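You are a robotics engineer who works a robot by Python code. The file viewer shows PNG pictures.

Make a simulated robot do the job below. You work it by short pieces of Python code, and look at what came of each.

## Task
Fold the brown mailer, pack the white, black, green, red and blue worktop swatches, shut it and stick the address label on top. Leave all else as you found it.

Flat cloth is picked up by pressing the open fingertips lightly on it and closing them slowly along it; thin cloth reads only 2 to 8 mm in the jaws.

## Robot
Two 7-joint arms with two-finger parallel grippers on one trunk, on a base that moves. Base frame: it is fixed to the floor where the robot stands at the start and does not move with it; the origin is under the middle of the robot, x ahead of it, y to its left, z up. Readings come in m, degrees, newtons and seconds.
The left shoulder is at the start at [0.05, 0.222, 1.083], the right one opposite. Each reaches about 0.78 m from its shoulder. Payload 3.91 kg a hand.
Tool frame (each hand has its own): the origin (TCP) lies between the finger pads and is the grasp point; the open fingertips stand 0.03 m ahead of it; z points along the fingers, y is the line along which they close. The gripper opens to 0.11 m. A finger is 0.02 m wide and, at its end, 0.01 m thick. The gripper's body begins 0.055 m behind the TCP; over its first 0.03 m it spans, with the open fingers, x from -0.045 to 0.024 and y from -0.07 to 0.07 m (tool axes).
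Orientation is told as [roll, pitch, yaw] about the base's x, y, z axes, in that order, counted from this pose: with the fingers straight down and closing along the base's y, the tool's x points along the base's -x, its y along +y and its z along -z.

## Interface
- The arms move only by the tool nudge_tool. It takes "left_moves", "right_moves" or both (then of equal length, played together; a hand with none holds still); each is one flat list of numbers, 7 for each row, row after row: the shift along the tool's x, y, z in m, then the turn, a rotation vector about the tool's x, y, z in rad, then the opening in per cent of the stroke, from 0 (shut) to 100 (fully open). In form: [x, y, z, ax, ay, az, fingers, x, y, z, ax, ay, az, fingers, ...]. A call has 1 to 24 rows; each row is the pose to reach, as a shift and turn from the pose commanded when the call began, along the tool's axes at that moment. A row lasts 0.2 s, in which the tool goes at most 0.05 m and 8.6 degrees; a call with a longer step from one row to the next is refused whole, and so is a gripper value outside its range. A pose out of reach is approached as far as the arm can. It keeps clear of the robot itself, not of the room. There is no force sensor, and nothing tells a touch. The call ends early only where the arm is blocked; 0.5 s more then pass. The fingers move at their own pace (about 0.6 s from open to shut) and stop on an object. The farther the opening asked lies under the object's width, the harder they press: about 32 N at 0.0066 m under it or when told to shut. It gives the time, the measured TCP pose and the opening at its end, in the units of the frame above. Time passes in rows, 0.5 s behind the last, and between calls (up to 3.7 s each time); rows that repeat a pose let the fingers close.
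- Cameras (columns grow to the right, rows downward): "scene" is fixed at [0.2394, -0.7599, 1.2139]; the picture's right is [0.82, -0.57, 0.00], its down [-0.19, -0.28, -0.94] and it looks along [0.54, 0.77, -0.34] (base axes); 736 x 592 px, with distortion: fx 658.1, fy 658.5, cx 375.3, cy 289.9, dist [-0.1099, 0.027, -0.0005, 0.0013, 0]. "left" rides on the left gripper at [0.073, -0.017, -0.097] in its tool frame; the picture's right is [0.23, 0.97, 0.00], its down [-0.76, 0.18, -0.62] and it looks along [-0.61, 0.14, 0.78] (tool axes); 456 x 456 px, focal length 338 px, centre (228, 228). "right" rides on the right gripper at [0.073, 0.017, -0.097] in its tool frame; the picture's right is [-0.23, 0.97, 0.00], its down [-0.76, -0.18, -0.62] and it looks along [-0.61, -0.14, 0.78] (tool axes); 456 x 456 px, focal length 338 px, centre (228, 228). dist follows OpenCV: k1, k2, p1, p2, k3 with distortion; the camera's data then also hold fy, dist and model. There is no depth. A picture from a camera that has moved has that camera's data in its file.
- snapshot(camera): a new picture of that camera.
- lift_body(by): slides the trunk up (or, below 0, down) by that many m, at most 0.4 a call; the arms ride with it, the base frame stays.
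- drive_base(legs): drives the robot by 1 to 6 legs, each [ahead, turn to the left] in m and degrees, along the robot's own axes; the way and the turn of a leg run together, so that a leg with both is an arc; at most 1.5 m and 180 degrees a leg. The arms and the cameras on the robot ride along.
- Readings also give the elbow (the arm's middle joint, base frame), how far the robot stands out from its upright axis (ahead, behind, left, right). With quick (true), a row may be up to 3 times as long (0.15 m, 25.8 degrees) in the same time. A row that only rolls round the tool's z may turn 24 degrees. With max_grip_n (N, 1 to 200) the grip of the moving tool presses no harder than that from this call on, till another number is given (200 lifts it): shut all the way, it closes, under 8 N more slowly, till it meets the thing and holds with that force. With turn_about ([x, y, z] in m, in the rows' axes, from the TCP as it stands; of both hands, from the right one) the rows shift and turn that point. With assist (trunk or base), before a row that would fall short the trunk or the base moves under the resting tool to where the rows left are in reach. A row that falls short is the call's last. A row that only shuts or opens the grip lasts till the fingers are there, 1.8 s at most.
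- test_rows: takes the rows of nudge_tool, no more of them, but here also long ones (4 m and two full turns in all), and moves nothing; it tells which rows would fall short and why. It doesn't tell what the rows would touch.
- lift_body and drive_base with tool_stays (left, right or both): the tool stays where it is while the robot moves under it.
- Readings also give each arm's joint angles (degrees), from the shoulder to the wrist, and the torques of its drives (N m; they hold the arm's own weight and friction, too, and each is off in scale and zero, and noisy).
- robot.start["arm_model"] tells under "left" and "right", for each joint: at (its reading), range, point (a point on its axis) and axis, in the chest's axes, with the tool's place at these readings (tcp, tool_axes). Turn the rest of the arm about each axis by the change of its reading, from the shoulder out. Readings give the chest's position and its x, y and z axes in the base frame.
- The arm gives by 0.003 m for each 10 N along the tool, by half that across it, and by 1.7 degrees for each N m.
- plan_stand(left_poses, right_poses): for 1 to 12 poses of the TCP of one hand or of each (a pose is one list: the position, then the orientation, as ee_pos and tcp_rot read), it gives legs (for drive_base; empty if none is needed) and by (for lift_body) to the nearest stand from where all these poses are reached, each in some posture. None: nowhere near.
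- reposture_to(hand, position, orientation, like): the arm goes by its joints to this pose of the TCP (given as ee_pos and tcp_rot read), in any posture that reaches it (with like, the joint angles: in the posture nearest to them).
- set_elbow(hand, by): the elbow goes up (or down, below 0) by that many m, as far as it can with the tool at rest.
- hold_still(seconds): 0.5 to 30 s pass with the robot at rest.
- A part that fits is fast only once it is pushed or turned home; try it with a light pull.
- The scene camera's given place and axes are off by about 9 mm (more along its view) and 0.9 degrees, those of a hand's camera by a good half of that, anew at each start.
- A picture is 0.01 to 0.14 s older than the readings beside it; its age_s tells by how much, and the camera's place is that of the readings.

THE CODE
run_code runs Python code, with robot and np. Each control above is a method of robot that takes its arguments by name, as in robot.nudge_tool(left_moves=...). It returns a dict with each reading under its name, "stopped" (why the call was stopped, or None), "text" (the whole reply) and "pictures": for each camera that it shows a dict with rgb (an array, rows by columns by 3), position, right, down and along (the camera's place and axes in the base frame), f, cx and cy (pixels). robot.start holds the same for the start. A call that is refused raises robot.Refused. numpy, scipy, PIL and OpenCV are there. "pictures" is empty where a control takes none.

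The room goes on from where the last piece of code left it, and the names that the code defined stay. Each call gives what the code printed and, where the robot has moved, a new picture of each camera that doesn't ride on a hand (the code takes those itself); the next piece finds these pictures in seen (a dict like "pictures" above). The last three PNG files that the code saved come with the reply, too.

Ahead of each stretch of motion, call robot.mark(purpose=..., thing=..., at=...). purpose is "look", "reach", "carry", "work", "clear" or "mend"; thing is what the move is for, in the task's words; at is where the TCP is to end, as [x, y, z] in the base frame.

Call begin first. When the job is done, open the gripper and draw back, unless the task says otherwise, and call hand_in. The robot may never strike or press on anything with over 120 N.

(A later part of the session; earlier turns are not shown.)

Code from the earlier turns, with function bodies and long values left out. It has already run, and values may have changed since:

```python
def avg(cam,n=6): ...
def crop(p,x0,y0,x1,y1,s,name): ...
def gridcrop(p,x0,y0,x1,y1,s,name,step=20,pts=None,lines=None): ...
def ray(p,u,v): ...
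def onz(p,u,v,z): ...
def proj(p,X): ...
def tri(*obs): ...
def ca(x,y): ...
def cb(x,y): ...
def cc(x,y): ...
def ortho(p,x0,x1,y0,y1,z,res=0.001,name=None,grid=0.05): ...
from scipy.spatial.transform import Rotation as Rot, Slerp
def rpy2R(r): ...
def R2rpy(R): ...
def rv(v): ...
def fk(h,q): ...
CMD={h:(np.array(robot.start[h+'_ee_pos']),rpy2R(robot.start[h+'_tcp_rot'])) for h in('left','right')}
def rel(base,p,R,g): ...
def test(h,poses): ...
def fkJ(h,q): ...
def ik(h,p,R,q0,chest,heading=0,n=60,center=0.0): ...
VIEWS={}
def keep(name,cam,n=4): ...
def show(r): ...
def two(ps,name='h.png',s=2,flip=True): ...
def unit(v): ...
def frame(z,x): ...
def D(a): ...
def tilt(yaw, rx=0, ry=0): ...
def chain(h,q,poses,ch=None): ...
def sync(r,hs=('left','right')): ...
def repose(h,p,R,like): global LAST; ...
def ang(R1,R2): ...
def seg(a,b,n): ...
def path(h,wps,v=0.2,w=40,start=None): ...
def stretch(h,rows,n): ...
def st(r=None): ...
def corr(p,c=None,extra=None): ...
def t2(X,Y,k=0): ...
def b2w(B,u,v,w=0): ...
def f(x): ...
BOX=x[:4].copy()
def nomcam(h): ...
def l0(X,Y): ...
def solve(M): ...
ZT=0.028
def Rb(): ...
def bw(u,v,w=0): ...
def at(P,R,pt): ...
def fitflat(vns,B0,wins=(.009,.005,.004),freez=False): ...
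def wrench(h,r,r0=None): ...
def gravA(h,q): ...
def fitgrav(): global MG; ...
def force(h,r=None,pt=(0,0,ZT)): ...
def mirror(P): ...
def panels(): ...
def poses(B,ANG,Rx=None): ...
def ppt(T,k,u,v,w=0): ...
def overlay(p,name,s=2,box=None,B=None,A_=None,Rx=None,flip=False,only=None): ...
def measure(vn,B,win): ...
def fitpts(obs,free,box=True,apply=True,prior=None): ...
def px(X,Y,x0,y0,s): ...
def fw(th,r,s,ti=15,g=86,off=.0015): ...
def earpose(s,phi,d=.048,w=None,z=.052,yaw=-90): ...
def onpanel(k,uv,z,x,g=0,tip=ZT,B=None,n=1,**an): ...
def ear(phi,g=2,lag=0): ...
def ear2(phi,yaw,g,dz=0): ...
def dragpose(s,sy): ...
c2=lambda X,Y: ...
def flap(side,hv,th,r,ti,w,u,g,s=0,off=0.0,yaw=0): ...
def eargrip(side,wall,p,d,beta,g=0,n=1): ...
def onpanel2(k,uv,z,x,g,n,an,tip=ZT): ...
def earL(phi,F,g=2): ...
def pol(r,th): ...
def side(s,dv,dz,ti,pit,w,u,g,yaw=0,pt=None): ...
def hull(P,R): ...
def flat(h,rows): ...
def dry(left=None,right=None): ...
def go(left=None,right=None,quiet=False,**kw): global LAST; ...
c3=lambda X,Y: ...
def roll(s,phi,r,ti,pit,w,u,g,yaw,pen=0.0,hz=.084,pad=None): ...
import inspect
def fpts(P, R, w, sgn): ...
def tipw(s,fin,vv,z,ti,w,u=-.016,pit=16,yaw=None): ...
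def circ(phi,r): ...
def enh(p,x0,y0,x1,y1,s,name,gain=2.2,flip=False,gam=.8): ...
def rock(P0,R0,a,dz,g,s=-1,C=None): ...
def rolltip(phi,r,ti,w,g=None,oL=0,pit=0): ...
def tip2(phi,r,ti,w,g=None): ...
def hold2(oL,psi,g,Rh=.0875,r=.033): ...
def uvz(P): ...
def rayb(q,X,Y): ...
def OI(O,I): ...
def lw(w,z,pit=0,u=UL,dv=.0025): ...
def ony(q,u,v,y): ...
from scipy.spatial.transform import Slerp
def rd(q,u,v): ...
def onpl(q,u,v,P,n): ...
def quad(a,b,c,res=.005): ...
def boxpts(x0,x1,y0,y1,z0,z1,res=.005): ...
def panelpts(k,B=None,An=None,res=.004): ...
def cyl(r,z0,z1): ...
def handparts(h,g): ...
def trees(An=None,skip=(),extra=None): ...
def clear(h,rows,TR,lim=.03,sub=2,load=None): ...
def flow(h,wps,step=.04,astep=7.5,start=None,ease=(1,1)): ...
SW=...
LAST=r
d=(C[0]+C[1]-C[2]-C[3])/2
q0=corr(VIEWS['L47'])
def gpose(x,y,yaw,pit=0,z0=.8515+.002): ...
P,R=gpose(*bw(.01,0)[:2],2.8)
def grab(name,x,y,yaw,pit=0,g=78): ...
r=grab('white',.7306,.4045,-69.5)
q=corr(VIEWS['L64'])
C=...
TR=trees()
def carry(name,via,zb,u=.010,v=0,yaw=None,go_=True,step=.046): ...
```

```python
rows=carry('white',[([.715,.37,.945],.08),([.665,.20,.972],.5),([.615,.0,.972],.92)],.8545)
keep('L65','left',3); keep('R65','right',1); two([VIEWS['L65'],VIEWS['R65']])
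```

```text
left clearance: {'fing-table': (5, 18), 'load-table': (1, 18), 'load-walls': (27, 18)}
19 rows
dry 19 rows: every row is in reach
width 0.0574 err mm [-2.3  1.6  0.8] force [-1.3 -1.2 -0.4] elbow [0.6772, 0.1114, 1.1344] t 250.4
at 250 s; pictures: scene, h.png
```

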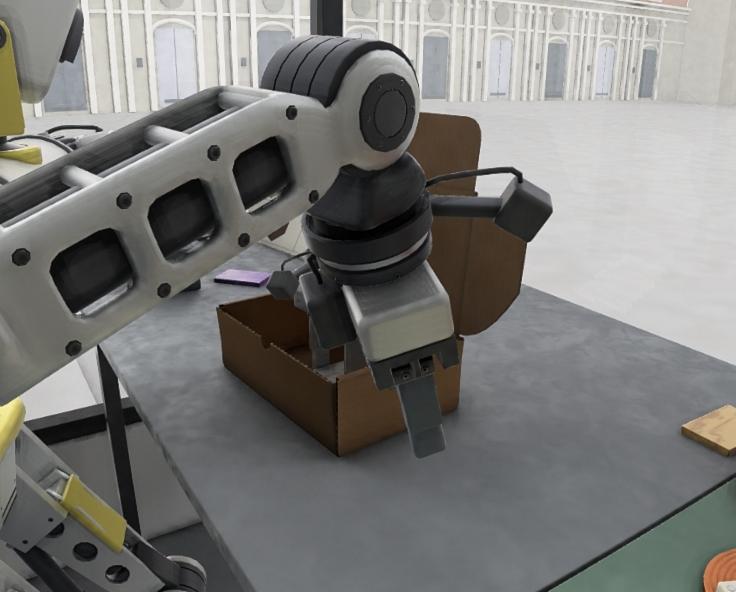

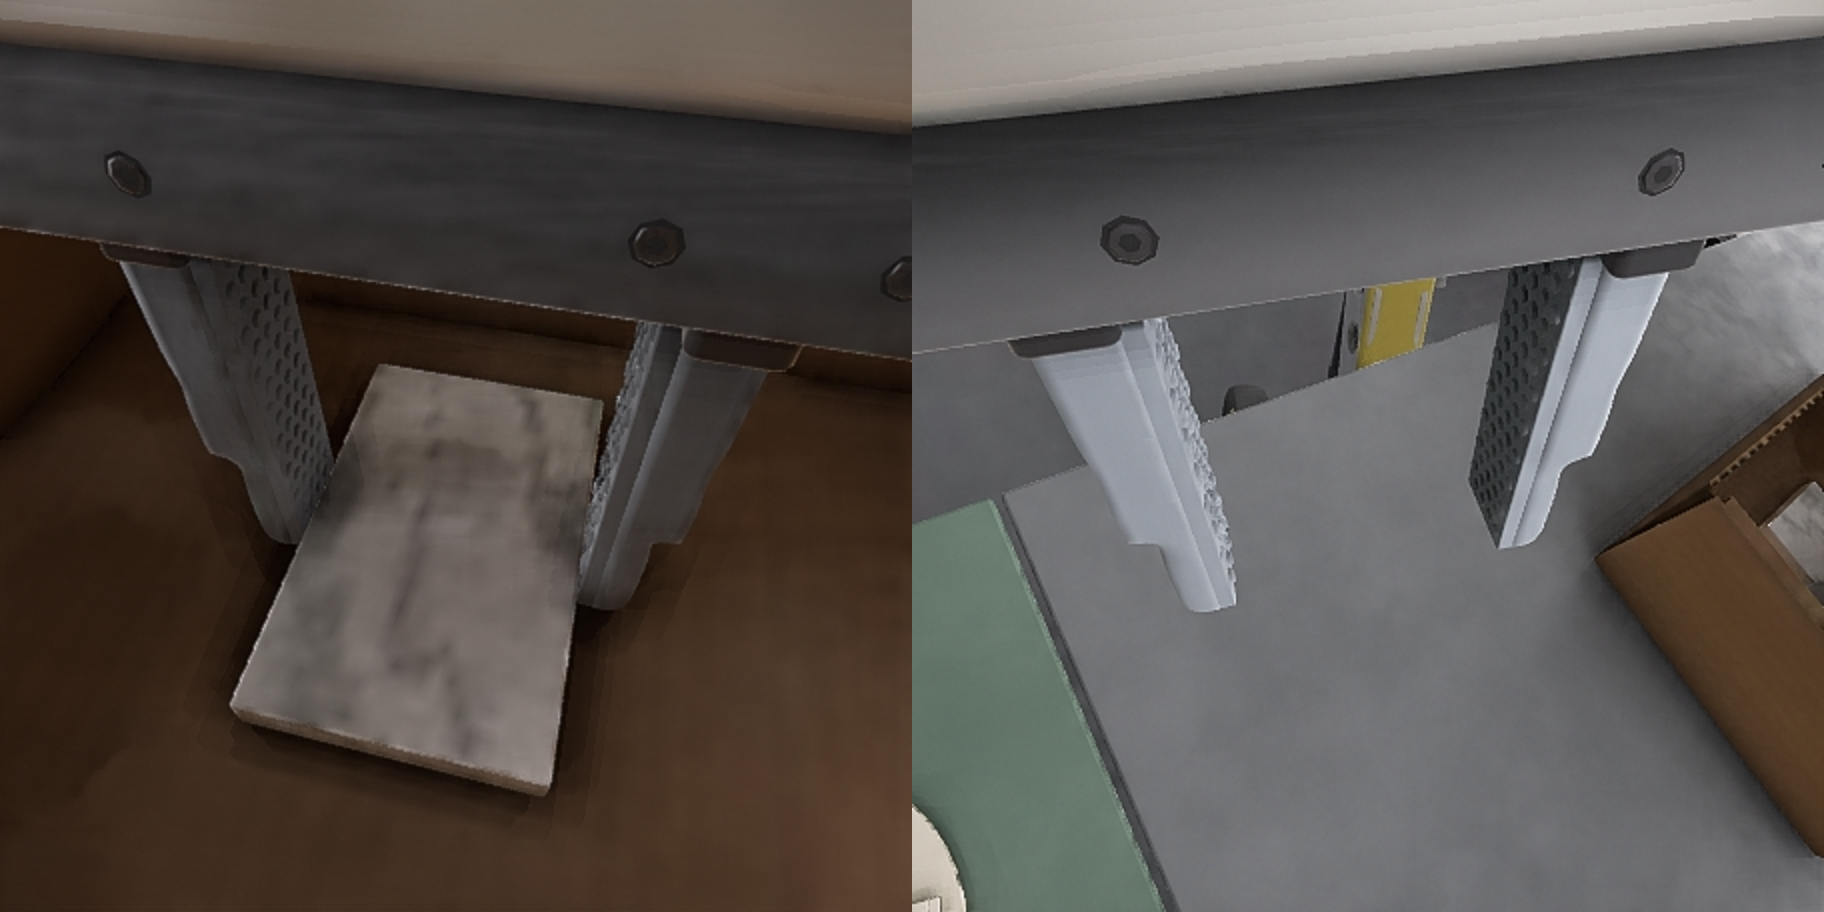

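```python
def fetch(name,via,pit=0,hz=.075,g=78,go_=True):
    P0,R0_=CMD['left']; x,y,yaw=SW[name]; P,R=gpose(x,y,yaw,pit)
    sl=Slerp([0,1],Rot.from_matrix([R0_,R])); top=np.array([P0[0]-.008,P0[1]+.012,.8515+.108+ZT])
    first=[(P0+[0,0,.001],R0_,68)]
    wps=[((P0+top)/2+[0,-.005,0],R0_,72),(top,R0_,g)]+[(np.array(c),sl(f).as_matrix(),g) for c,f in via]+[(P+[0,0,hz],R,g)]
    rows=first+first+flow('left',wps,step=.047,start=first[0]); clear('left',rows[2:],TR,lim=.03); print(len(rows),'rows')
    if 'short' in dry(left=rows) or not go_: return rows
    robot.mark(purpose='clear',thing='swatch in the mailer',at=top.round(3).tolist())
    k=2+int(np.argmax([r_[0][2]>top[2]-.01 for r_ in rows[2:]]))
    robot.mark(purpose='reach',thing=name+' swatch',at=rows[-1][0].round(3).tolist())
    r=go(left=rows,quiet=True); print('elbow',r['left_elbow'],'t',r['time_s'],np.round(r['left_joint angles'])); return rows
rows=fetch('black',[([.605,-.02,1.0],.1),([.655,.25,1.005],.5),([.735,.55,.99],.95)])
keep('L66','left',3); keep('S66','scene',1); two([VIEWS['L66']])
```

```text
left clearance: {'fing-table': (26, 0)}
23 rows
dry 23 rows: every row is in reach
elbow [0.5502, 0.4245, 1.0896] t 255.8 [  87.   83.  -48.   24.   53. -104. -129.]
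at 256 s; pictures: scene, h.png
```

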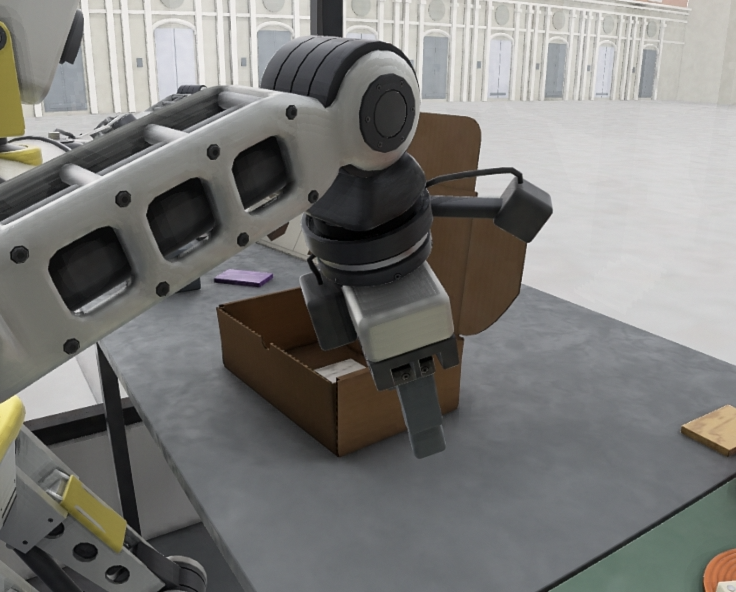

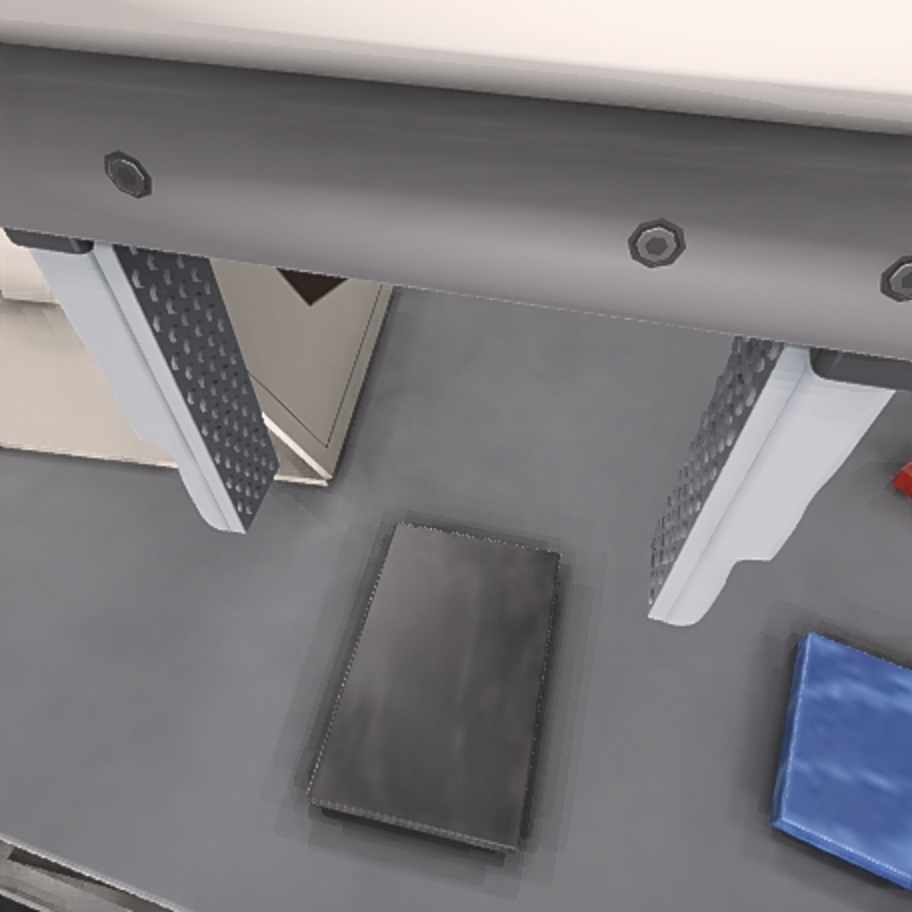

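```python
def meas(vn,pts,z=.8595):
    q=corr(VIEWS[vn]); C=np.array([onz(q,*t2(X,Y),z) for X,Y in pts]); d=(C[0]+C[1]-C[2]-C[3])/2; a=np.degrees(np.arctan2(d[1],d[0]))
    print('centre',C.mean(0).round(4),'sides',np.linalg.norm(C-np.roll(C,1,0),axis=1).round(4),'yaw',a.round(1)); return C[:,0].mean(),C[:,1].mean(),a
x,y,a=meas('L66',[(397,522),(560,551),(519,845),(309,797)])
_g=gpose
def gpose(x,y,yaw,pit=0,z0=.8515+.0008): return _g(x,y,yaw,pit,z0)
r=grab('black',x,y,a)
if .054<r['left_grip_width']<.061:
    rows=carry('black',[([.735,.58,.94],.06),([.665,.30,.975],.45),([.615,.0,.975],.92)],.8545+.0082)
    keep('L67','left',3); two([VIEWS['L67']])
```

```text
centre [0.7566 0.6193 0.8595] sides [0.0894 0.057  0.0891 0.057 ] yaw -87.2
left clearance: {'fing-table': (1, 3)}
width 0.0572 err mm [-1.5  1.9  0.6] force [-0.4  1.1 -2.5] elbow [0.5374, 0.4335, 1.0682] t 258.1
left clearance: {'fing-table': (11, 22), 'load-table': (9, 22), 'load-walls': (28, 22)}
23 rows
dry 23 rows: every row is in reach
width 0.0572 err mm [-2.3  1.1  3. ] force [ 0.5 -2.3 -5. ] elbow [0.6781, 0.1141, 1.0858] t 263.0
at 263 s; pictures: scene, h.png
```

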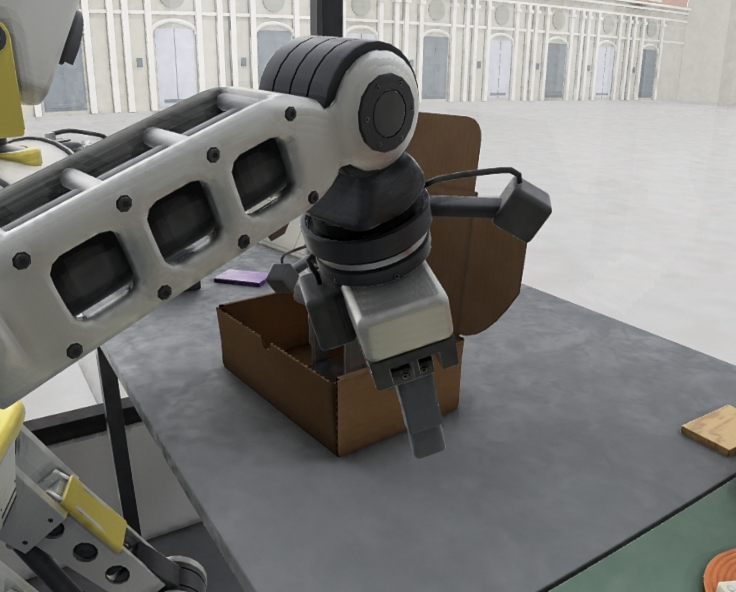

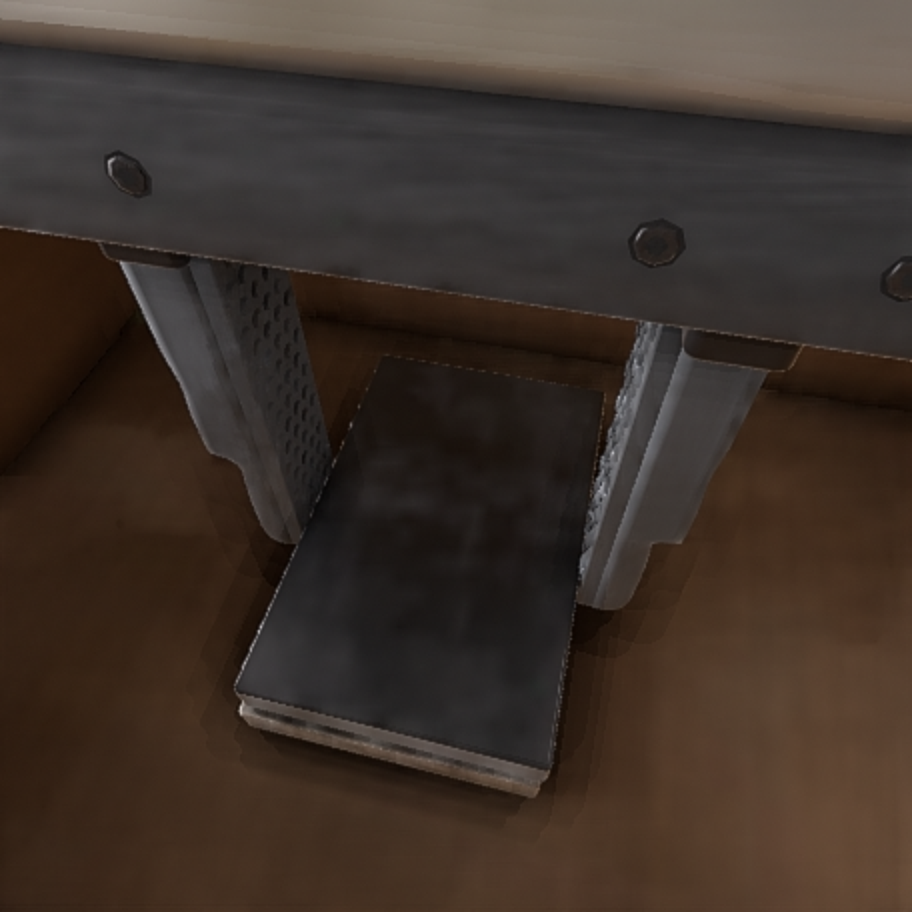

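```python
rows=fetch('green',[([.605,-.01,1.0],-0.0),([.685,.135,1.0],0.0),([.81,.125,.99],.15),([.91,.065,.975],.7)],pit=17,go_=False)
```

```text
left clearance: {}
19 rows
dry 19 rows: every row is in reach
at 263 s; pictures: scene
```

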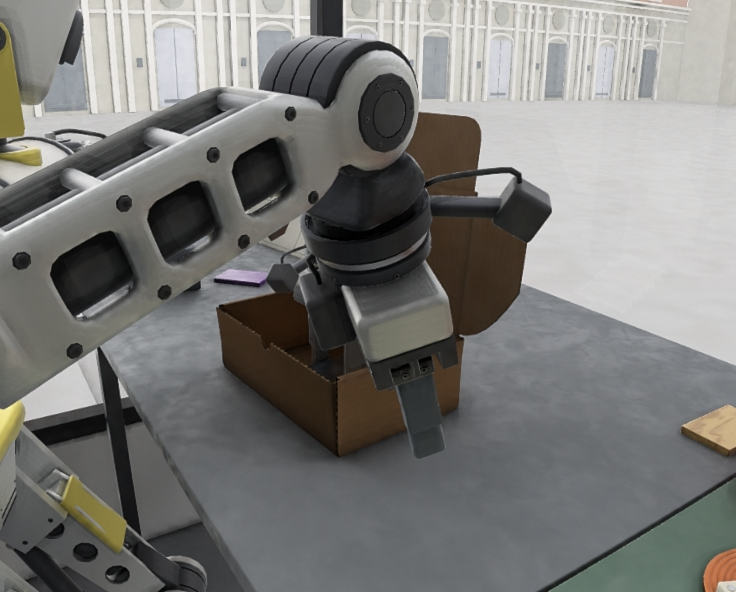

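```python
rows=fetch('green',[([.605,-.01,1.0],-0.0),([.685,.135,1.0],0.0),([.81,.125,.99],.15),([.91,.065,.975],.7)],pit=17)
keep('L68','left',3); keep('S68','scene',1); two([VIEWS['L68']])
```

```text
left clearance: {}
19 rows
dry 19 rows: every row is in reach
elbow [0.6859, 0.1991, 1.0974] t 267.7 [ 93.  32. -84.  55.  72. -92.  68.]
at 268 s; pictures: scene, h.png
```

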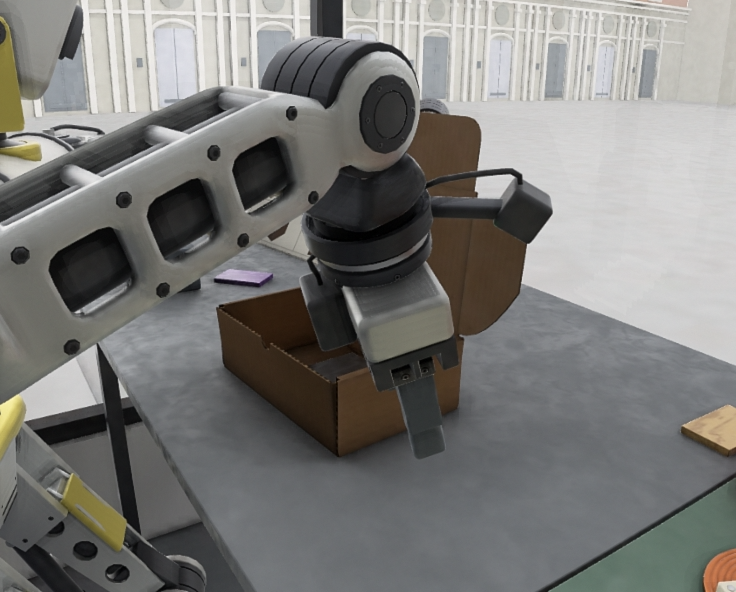

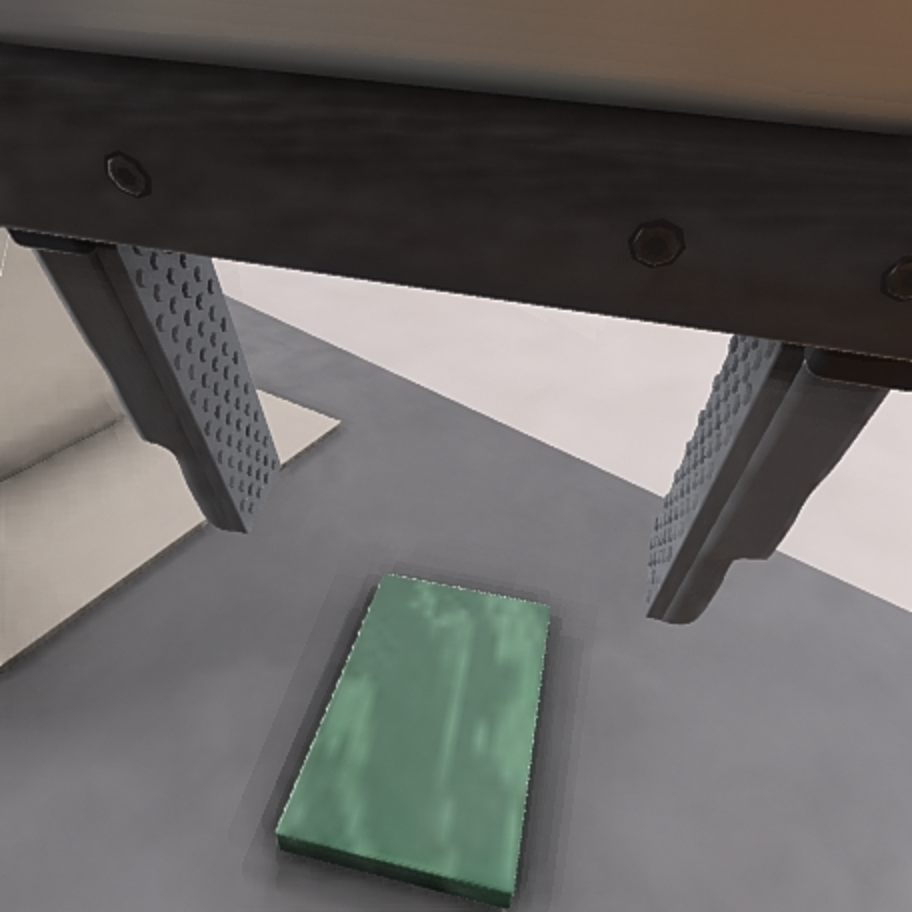

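```python
x,y,a=meas('L68',[(382,574),(551,604),(513,894),(277,832)],z=.860)
r=grab('green',x+.003*np.cos(D(a)),y+.003*np.sin(D(a)),a,pit=11)
if .054<r['left_grip_width']<.061:
    rows=carry('green',[([.925,.06,.93],.3),([.83,.13,.962],.9),([.705,.14,.972],1),([.622,-.005,.975],1)],.8545+.0185,go_=False)
```

```text
centre [0.9607 0.0384 0.86  ] sides [0.088  0.0581 0.0898 0.0569] yaw 24.6
left clearance: {'fing-table': (1, 4)}
width 0.0573 err mm [-2.   2.   0.1] force [-0.7 -0.6 -0.1] elbow [0.6868, 0.1891, 1.0673] t 269.8
left clearance: {'fing-table': (21, 18), 'load-table': (20, 18), 'load-dL': (21, 10), 'load-walls': (29, 18)}
19 rows
dry 19 rows: every row is in reach
at 270 s; pictures: scene
```

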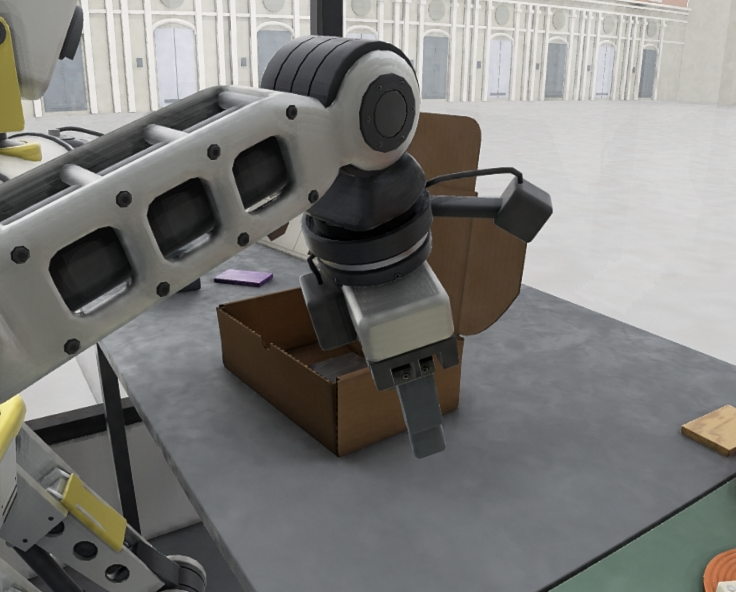

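```python
rows=carry('green',[([.925,.06,.93],.3),([.83,.13,.962],.9),([.695,.14,.972],1),([.612,.0,.975],1)],.8545+.0185,u=.012)
keep('L69','left',3); two([VIEWS['L69']])
```

```text
left clearance: {'fing-table': (21, 18), 'load-table': (20, 18), 'load-walls': (27, 18)}
19 rows
dry 19 rows: every row is in reach
width 0.0573 err mm [-0.   1.7  2. ] force [-1.1 -1.1 -0.8] elbow [0.6784, 0.1, 1.1055] t 274.0
at 274 s; pictures: scene, h.png
```

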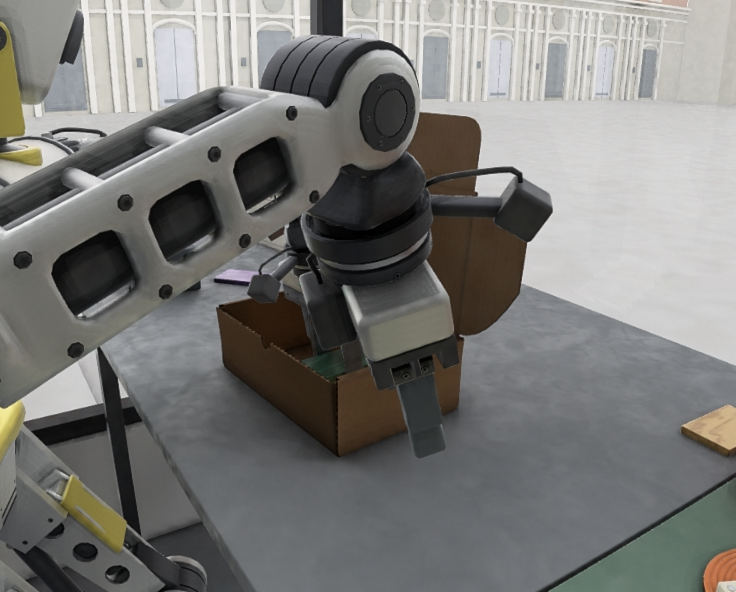

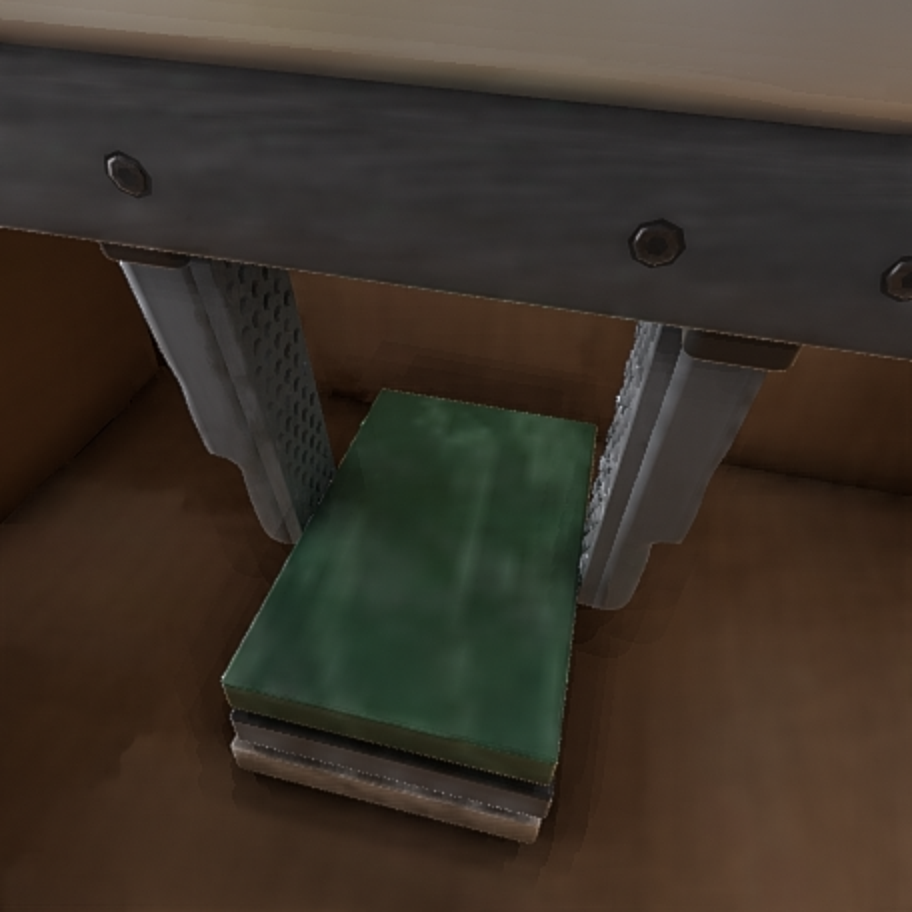

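```python
rows=fetch('red',[([.605,-.02,1.0],.1),([.655,.24,1.01],.5),([.61,.44,.995],.9)],pit=6)
keep('L70','left',3); keep('S70','scene',1); two([VIEWS['L70']])
```

```text
left clearance: {}
21 rows
dry 21 rows: every row is in reach
elbow [0.268, 0.4457, 1.0978] t 278.7 [ 87. 140. -78. 104.  99. -96. -53.]
at 279 s; pictures: scene, h.png
```

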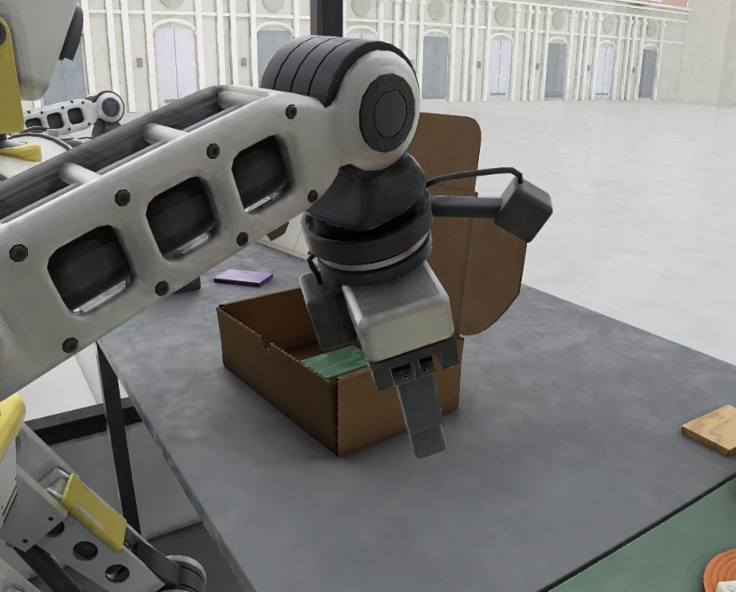

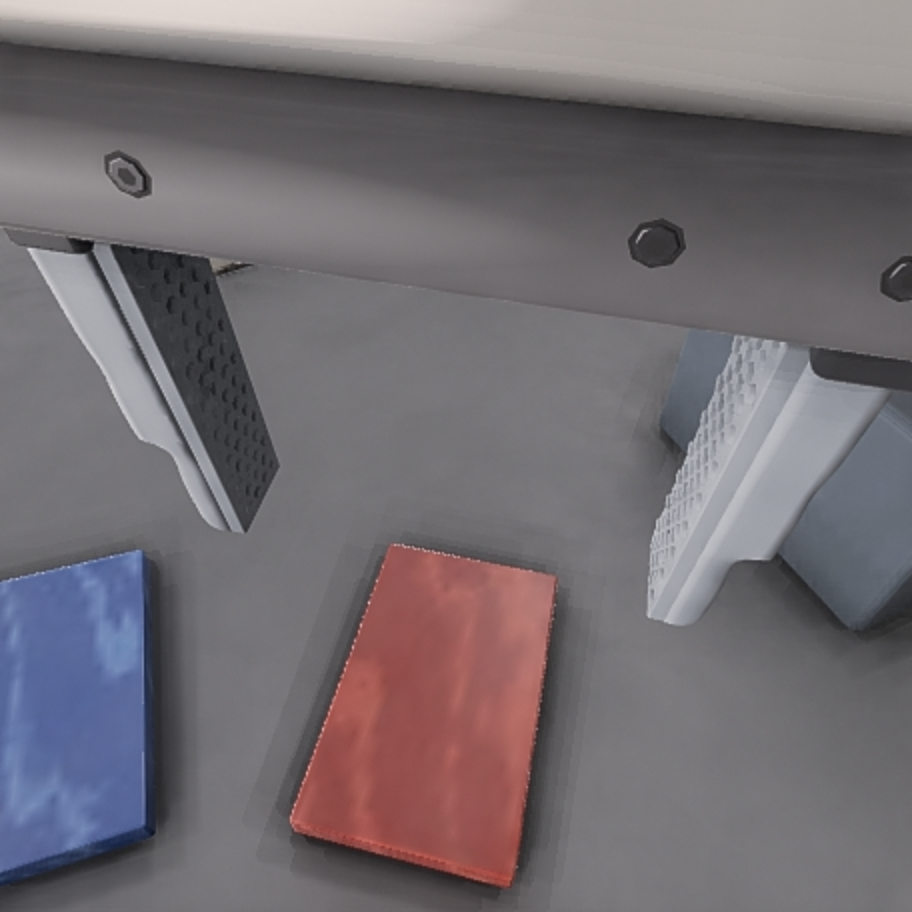

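```python
x,y,a=meas('L70',[(390,544),(558,575),(515,877),(290,820)],z=.8605)
r=grab('red',x+.001*np.cos(D(a)),y+.001*np.sin(D(a)),a,pit=6)
if .054<r['left_grip_width']<.061:
    rows=carry('red',[([.585,.49,.95],.05),([.655,.27,.982],.5),([.612,.0,.978],.92)],.8545+.028,u=.011)
    keep('L71','left',3); two([VIEWS['L71']])
```

```text
centre [0.5609 0.5144 0.8605] sides [0.088  0.0572 0.0884 0.0571] yaw -41.0
left clearance: {'fing-table': (1, 3)}
width 0.0576 err mm [2.2 0.5 0.4] force [-0.3  1.  -2.5] elbow [0.2695, 0.4466, 1.0771] t 280.9
left clearance: {'fing-table': (21, 0), 'load-table': (20, 0), 'load-walls': (29, 20)}
21 rows
dry 21 rows: every row is in reach
width 0.0576 err mm [0.3 1.8 2. ] force [-0.5 -1.3  1. ] elbow [0.6776, 0.1114, 1.1118] t 285.5
at 286 s; pictures: scene, h.png
```

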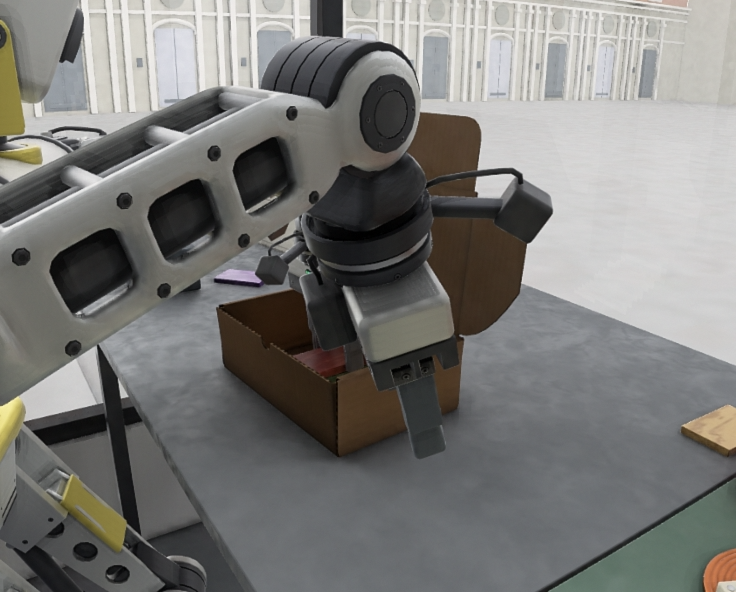

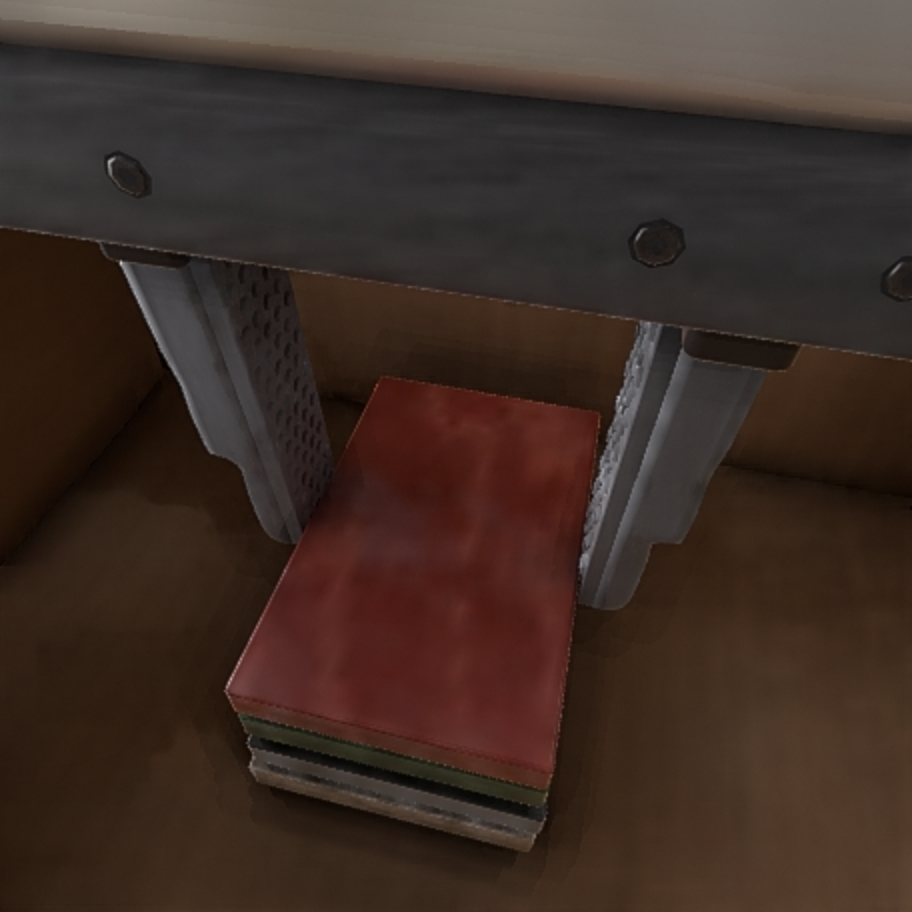

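```python
def fetch(name,via,pit=0,hz=.075,g=78,dn=.002):
    P0,R0_=CMD['left']; x,y,yaw=SW[name]; P,R=gpose(x,y,yaw,pit)
    sl=Slerp([0,1],Rot.from_matrix([R0_,R])); top=np.array([P0[0]-.008,P0[1]+.012,.8515+.108+ZT])
    first=[(P0-[0,0,dn],R0_,0),(P0-[0,0,dn],R0_,68)]
    wps=[((P0+top)/2+[0,-.005,0],R0_,72),(top,R0_,g)]+[(np.array(c),sl(f).as_matrix(),g) for c,f in via]+[(P+[0,0,hz],R,g)]
    rows=first+flow('left',wps,step=.047,start=first[1]); clear('left',rows[2:],TR,lim=.03); print(len(rows),'rows')
    if 'short' in dry(left=rows): return rows
    robot.mark(purpose='reach',thing=name+' swatch',at=rows[-1][0].round(3).tolist())
    r=go(left=rows,quiet=True); print('elbow',r['left_elbow'],'t',r['time_s'],np.round(r['left_joint angles'])); return rows
rows=fetch('blue',[([.605,-.02,1.0],.1),([.655,.24,1.01],.5),([.63,.52,.995],.9)],pit=6)
keep('L72','left',3); keep('S72','scene',1); two([VIEWS['L72']])
```

```text
left clearance: {'fing-walls': (30, 2.5)}
22 rows
dry 22 rows: every row is in reach
elbow [0.3456, 0.4679, 1.105] t 290.6 [ 83. 125. -77.  73.  95. -94. -37.]
at 291 s; pictures: scene, h.png
```

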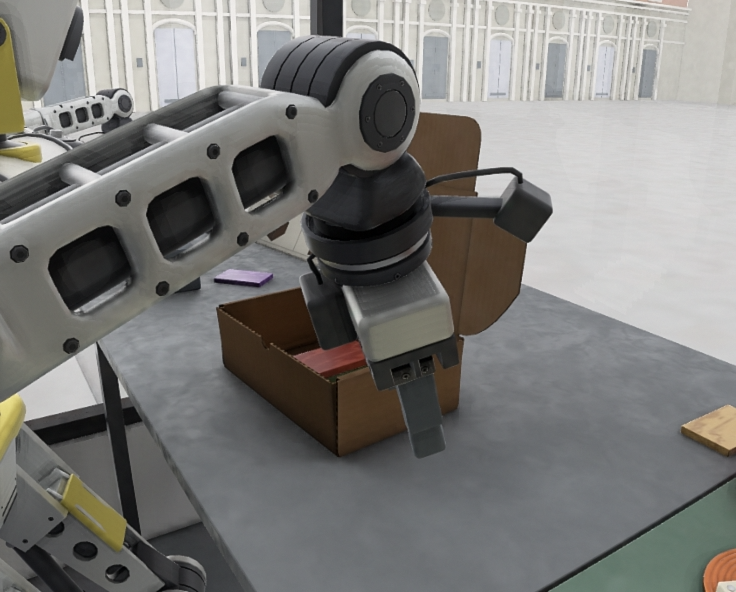

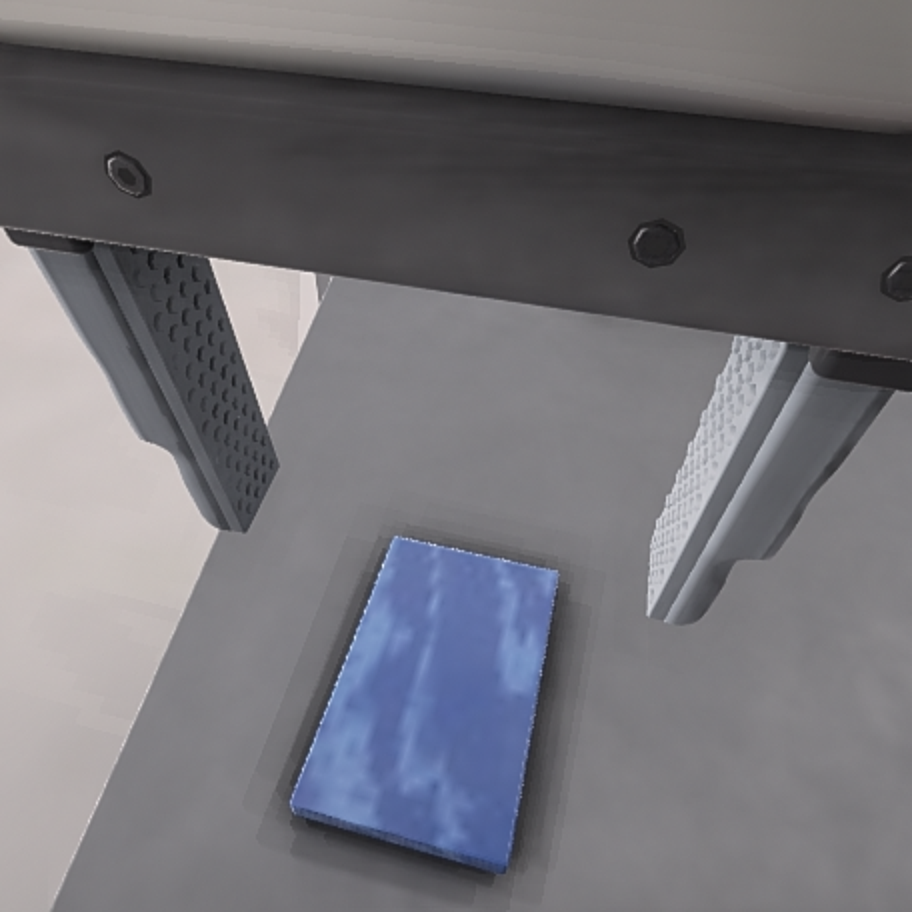

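```python
x,y,a=meas('L72',[(395,536),(559,571),(508,863),(290,803)],z=.8605)
r=grab('blue',x+.001*np.cos(D(a)),y+.001*np.sin(D(a)),a,pit=6)
if .054<r['left_grip_width']<.061:
    rows=carry('blue',[([.62,.56,.95],.05),([.655,.27,.982],.5),([.612,.0,.978],.92)],.8545+.0355,u=.011)
    keep('L73','left',3); two([VIEWS['L73']])
```

```text
centre [0.6121 0.6203 0.8605] sides [0.0894 0.0576 0.0891 0.0574] yaw -10.2
left clearance: {'fing-table': (1, 3)}
width 0.0574 err mm [0.1 0.4 1.4] force [-0.5  0.1 -2.2] elbow [0.3497, 0.4683, 1.0794] t 292.6
left clearance: {'fing-table': (21, 0), 'load-table': (18, 0), 'load-walls': (29, 22)}
23 rows
dry 23 rows: every row is in reach
width 0.0574 err mm [-0.8  0.7  2.3] force [-0.7 -0.4 -2.3] elbow [0.6796, 0.1088, 1.1083] t 297.7
at 298 s; pictures: scene, h.png
```

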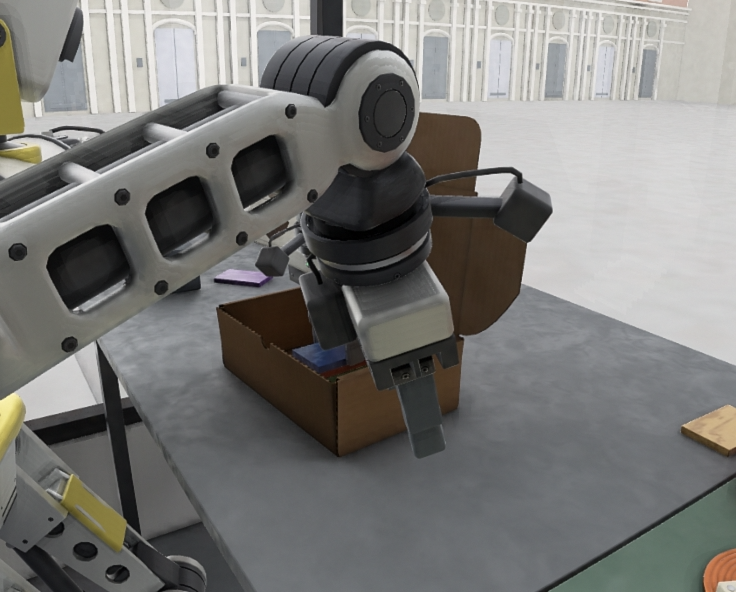

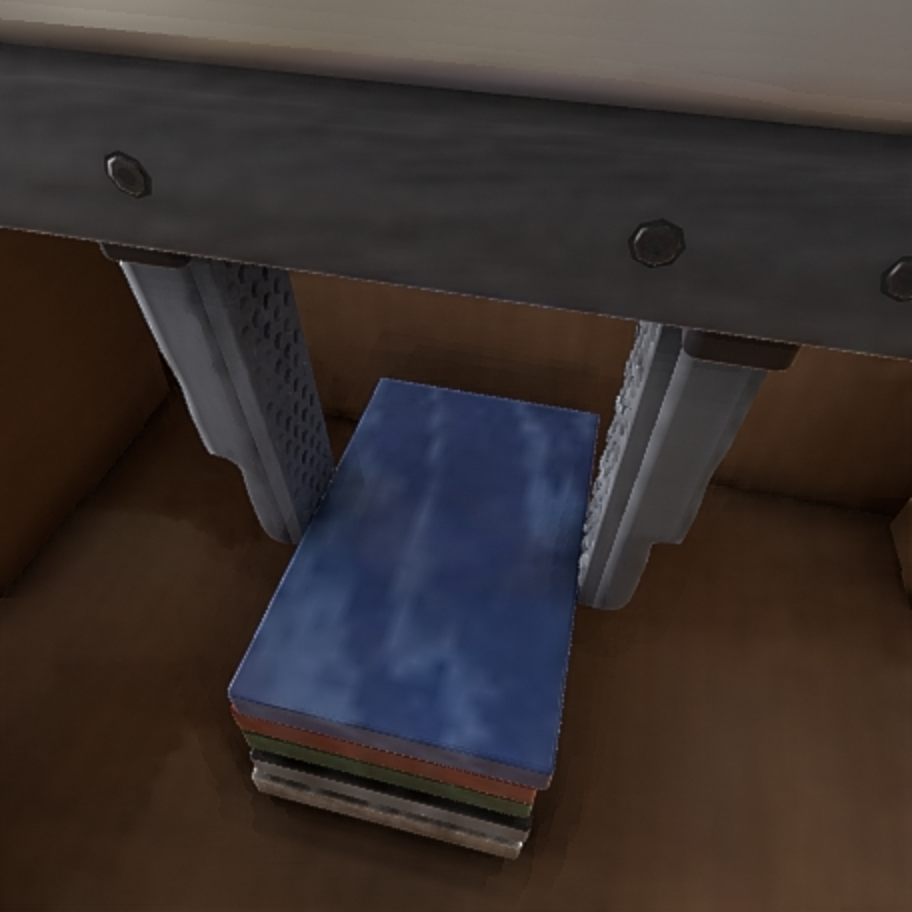

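```python
P0,R0_=CMD['left']
first=[(P0-[0,0,.001],R0_,0),(P0-[0,0,.001],R0_,68)]
rows=first+flow('left',[(P0+[-.004,0,.05],R0_,68),(P0+[-.015,.005,.11],rv([0,0,D(-10)])@R0_,55),(P0+[-.025,.01,.165],rv([0,0,D(-28)])@tilt(2.8),40)],step=.047,start=first[1])
clear('left',rows[2:],TR)
print(robot.start['arm_model']['right'])
if 'short' not in dry(left=rows):
    robot.mark(purpose='clear',thing='blue swatch',at=rows[-1][0].round(3).tolist())
    go(left=rows); keep('L74','left',3); two([VIEWS['L74']])
```

```text
left clearance: {}
{'at': [106.42, 7.47, -68.65, 93.25, -71.09, 111.52, -87.49], 'range': [[-66.0, 170.0], [-23.0, 147.0], [-147.0, 147.0], [2.0, 144.0], [-164.0, 164.0], [-115.0, 115.0], [-172.0, 172.0]], 'point': [[0.05, -0.1578, 0.0], [0.05, -0.2222, 0.0], [0.1349, -0.2338, 0.025], [0.3333, -0.2425, 0.0911], [0.3486, -0.1584, 0.1309], [0.3406, 0.0236, 0.2028], [0.3406, 0.0236, 0.1478]], 'axis': [[0.0, -1.0, 0.0], [0.2826, 0.0, -0.9592], [0.9511, -0.13, 0.2802], [-0.3086, -0.361, 0.88], [-0.0407, 0.9294, 0.3669], [-0.999, -0.0437, 0.0], [0.0, 0.0001, -1.0]], 'slides': [False, False, False, False, False, False, False], 'tcp': [0.3406, 0.0237, 0.0128], 'tool_axes': [[-1.0, 0.0, 0.0], [0.0, 1.0, 0.0001], [0.0, 0.0001, -1.0]]}
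dry 9 rows: every row is in reach
left [0.5953, -0.1578, 1.0862] [0.1, 0.2, -25.4] w 0.0442 err mm [-0.4  1.5  1.9] deg [ 0.2  0.1 -0.2] q [114, 13, -82, 92, 115, -102, 80] tq [11.88, 0.5, 5.57, -2.36, -0.01, 0.19, 0.17]
right [0.4795, -0.48, 1.0236] [-14.7, 15.6, 155.9] w 0.0555 err mm [-1.9  0.  -0.6] deg [-0.1  0.2 -0.3] q [118, 84, -95, 114, -74, 88, 31] tq [5.83, -4.07, 5.63, -0.72, 0.13, -0.21, -0.12]
t 300.3 chest [0.2572, -0.011, 1.0822]
at 300 s; pictures: scene, h.png
```

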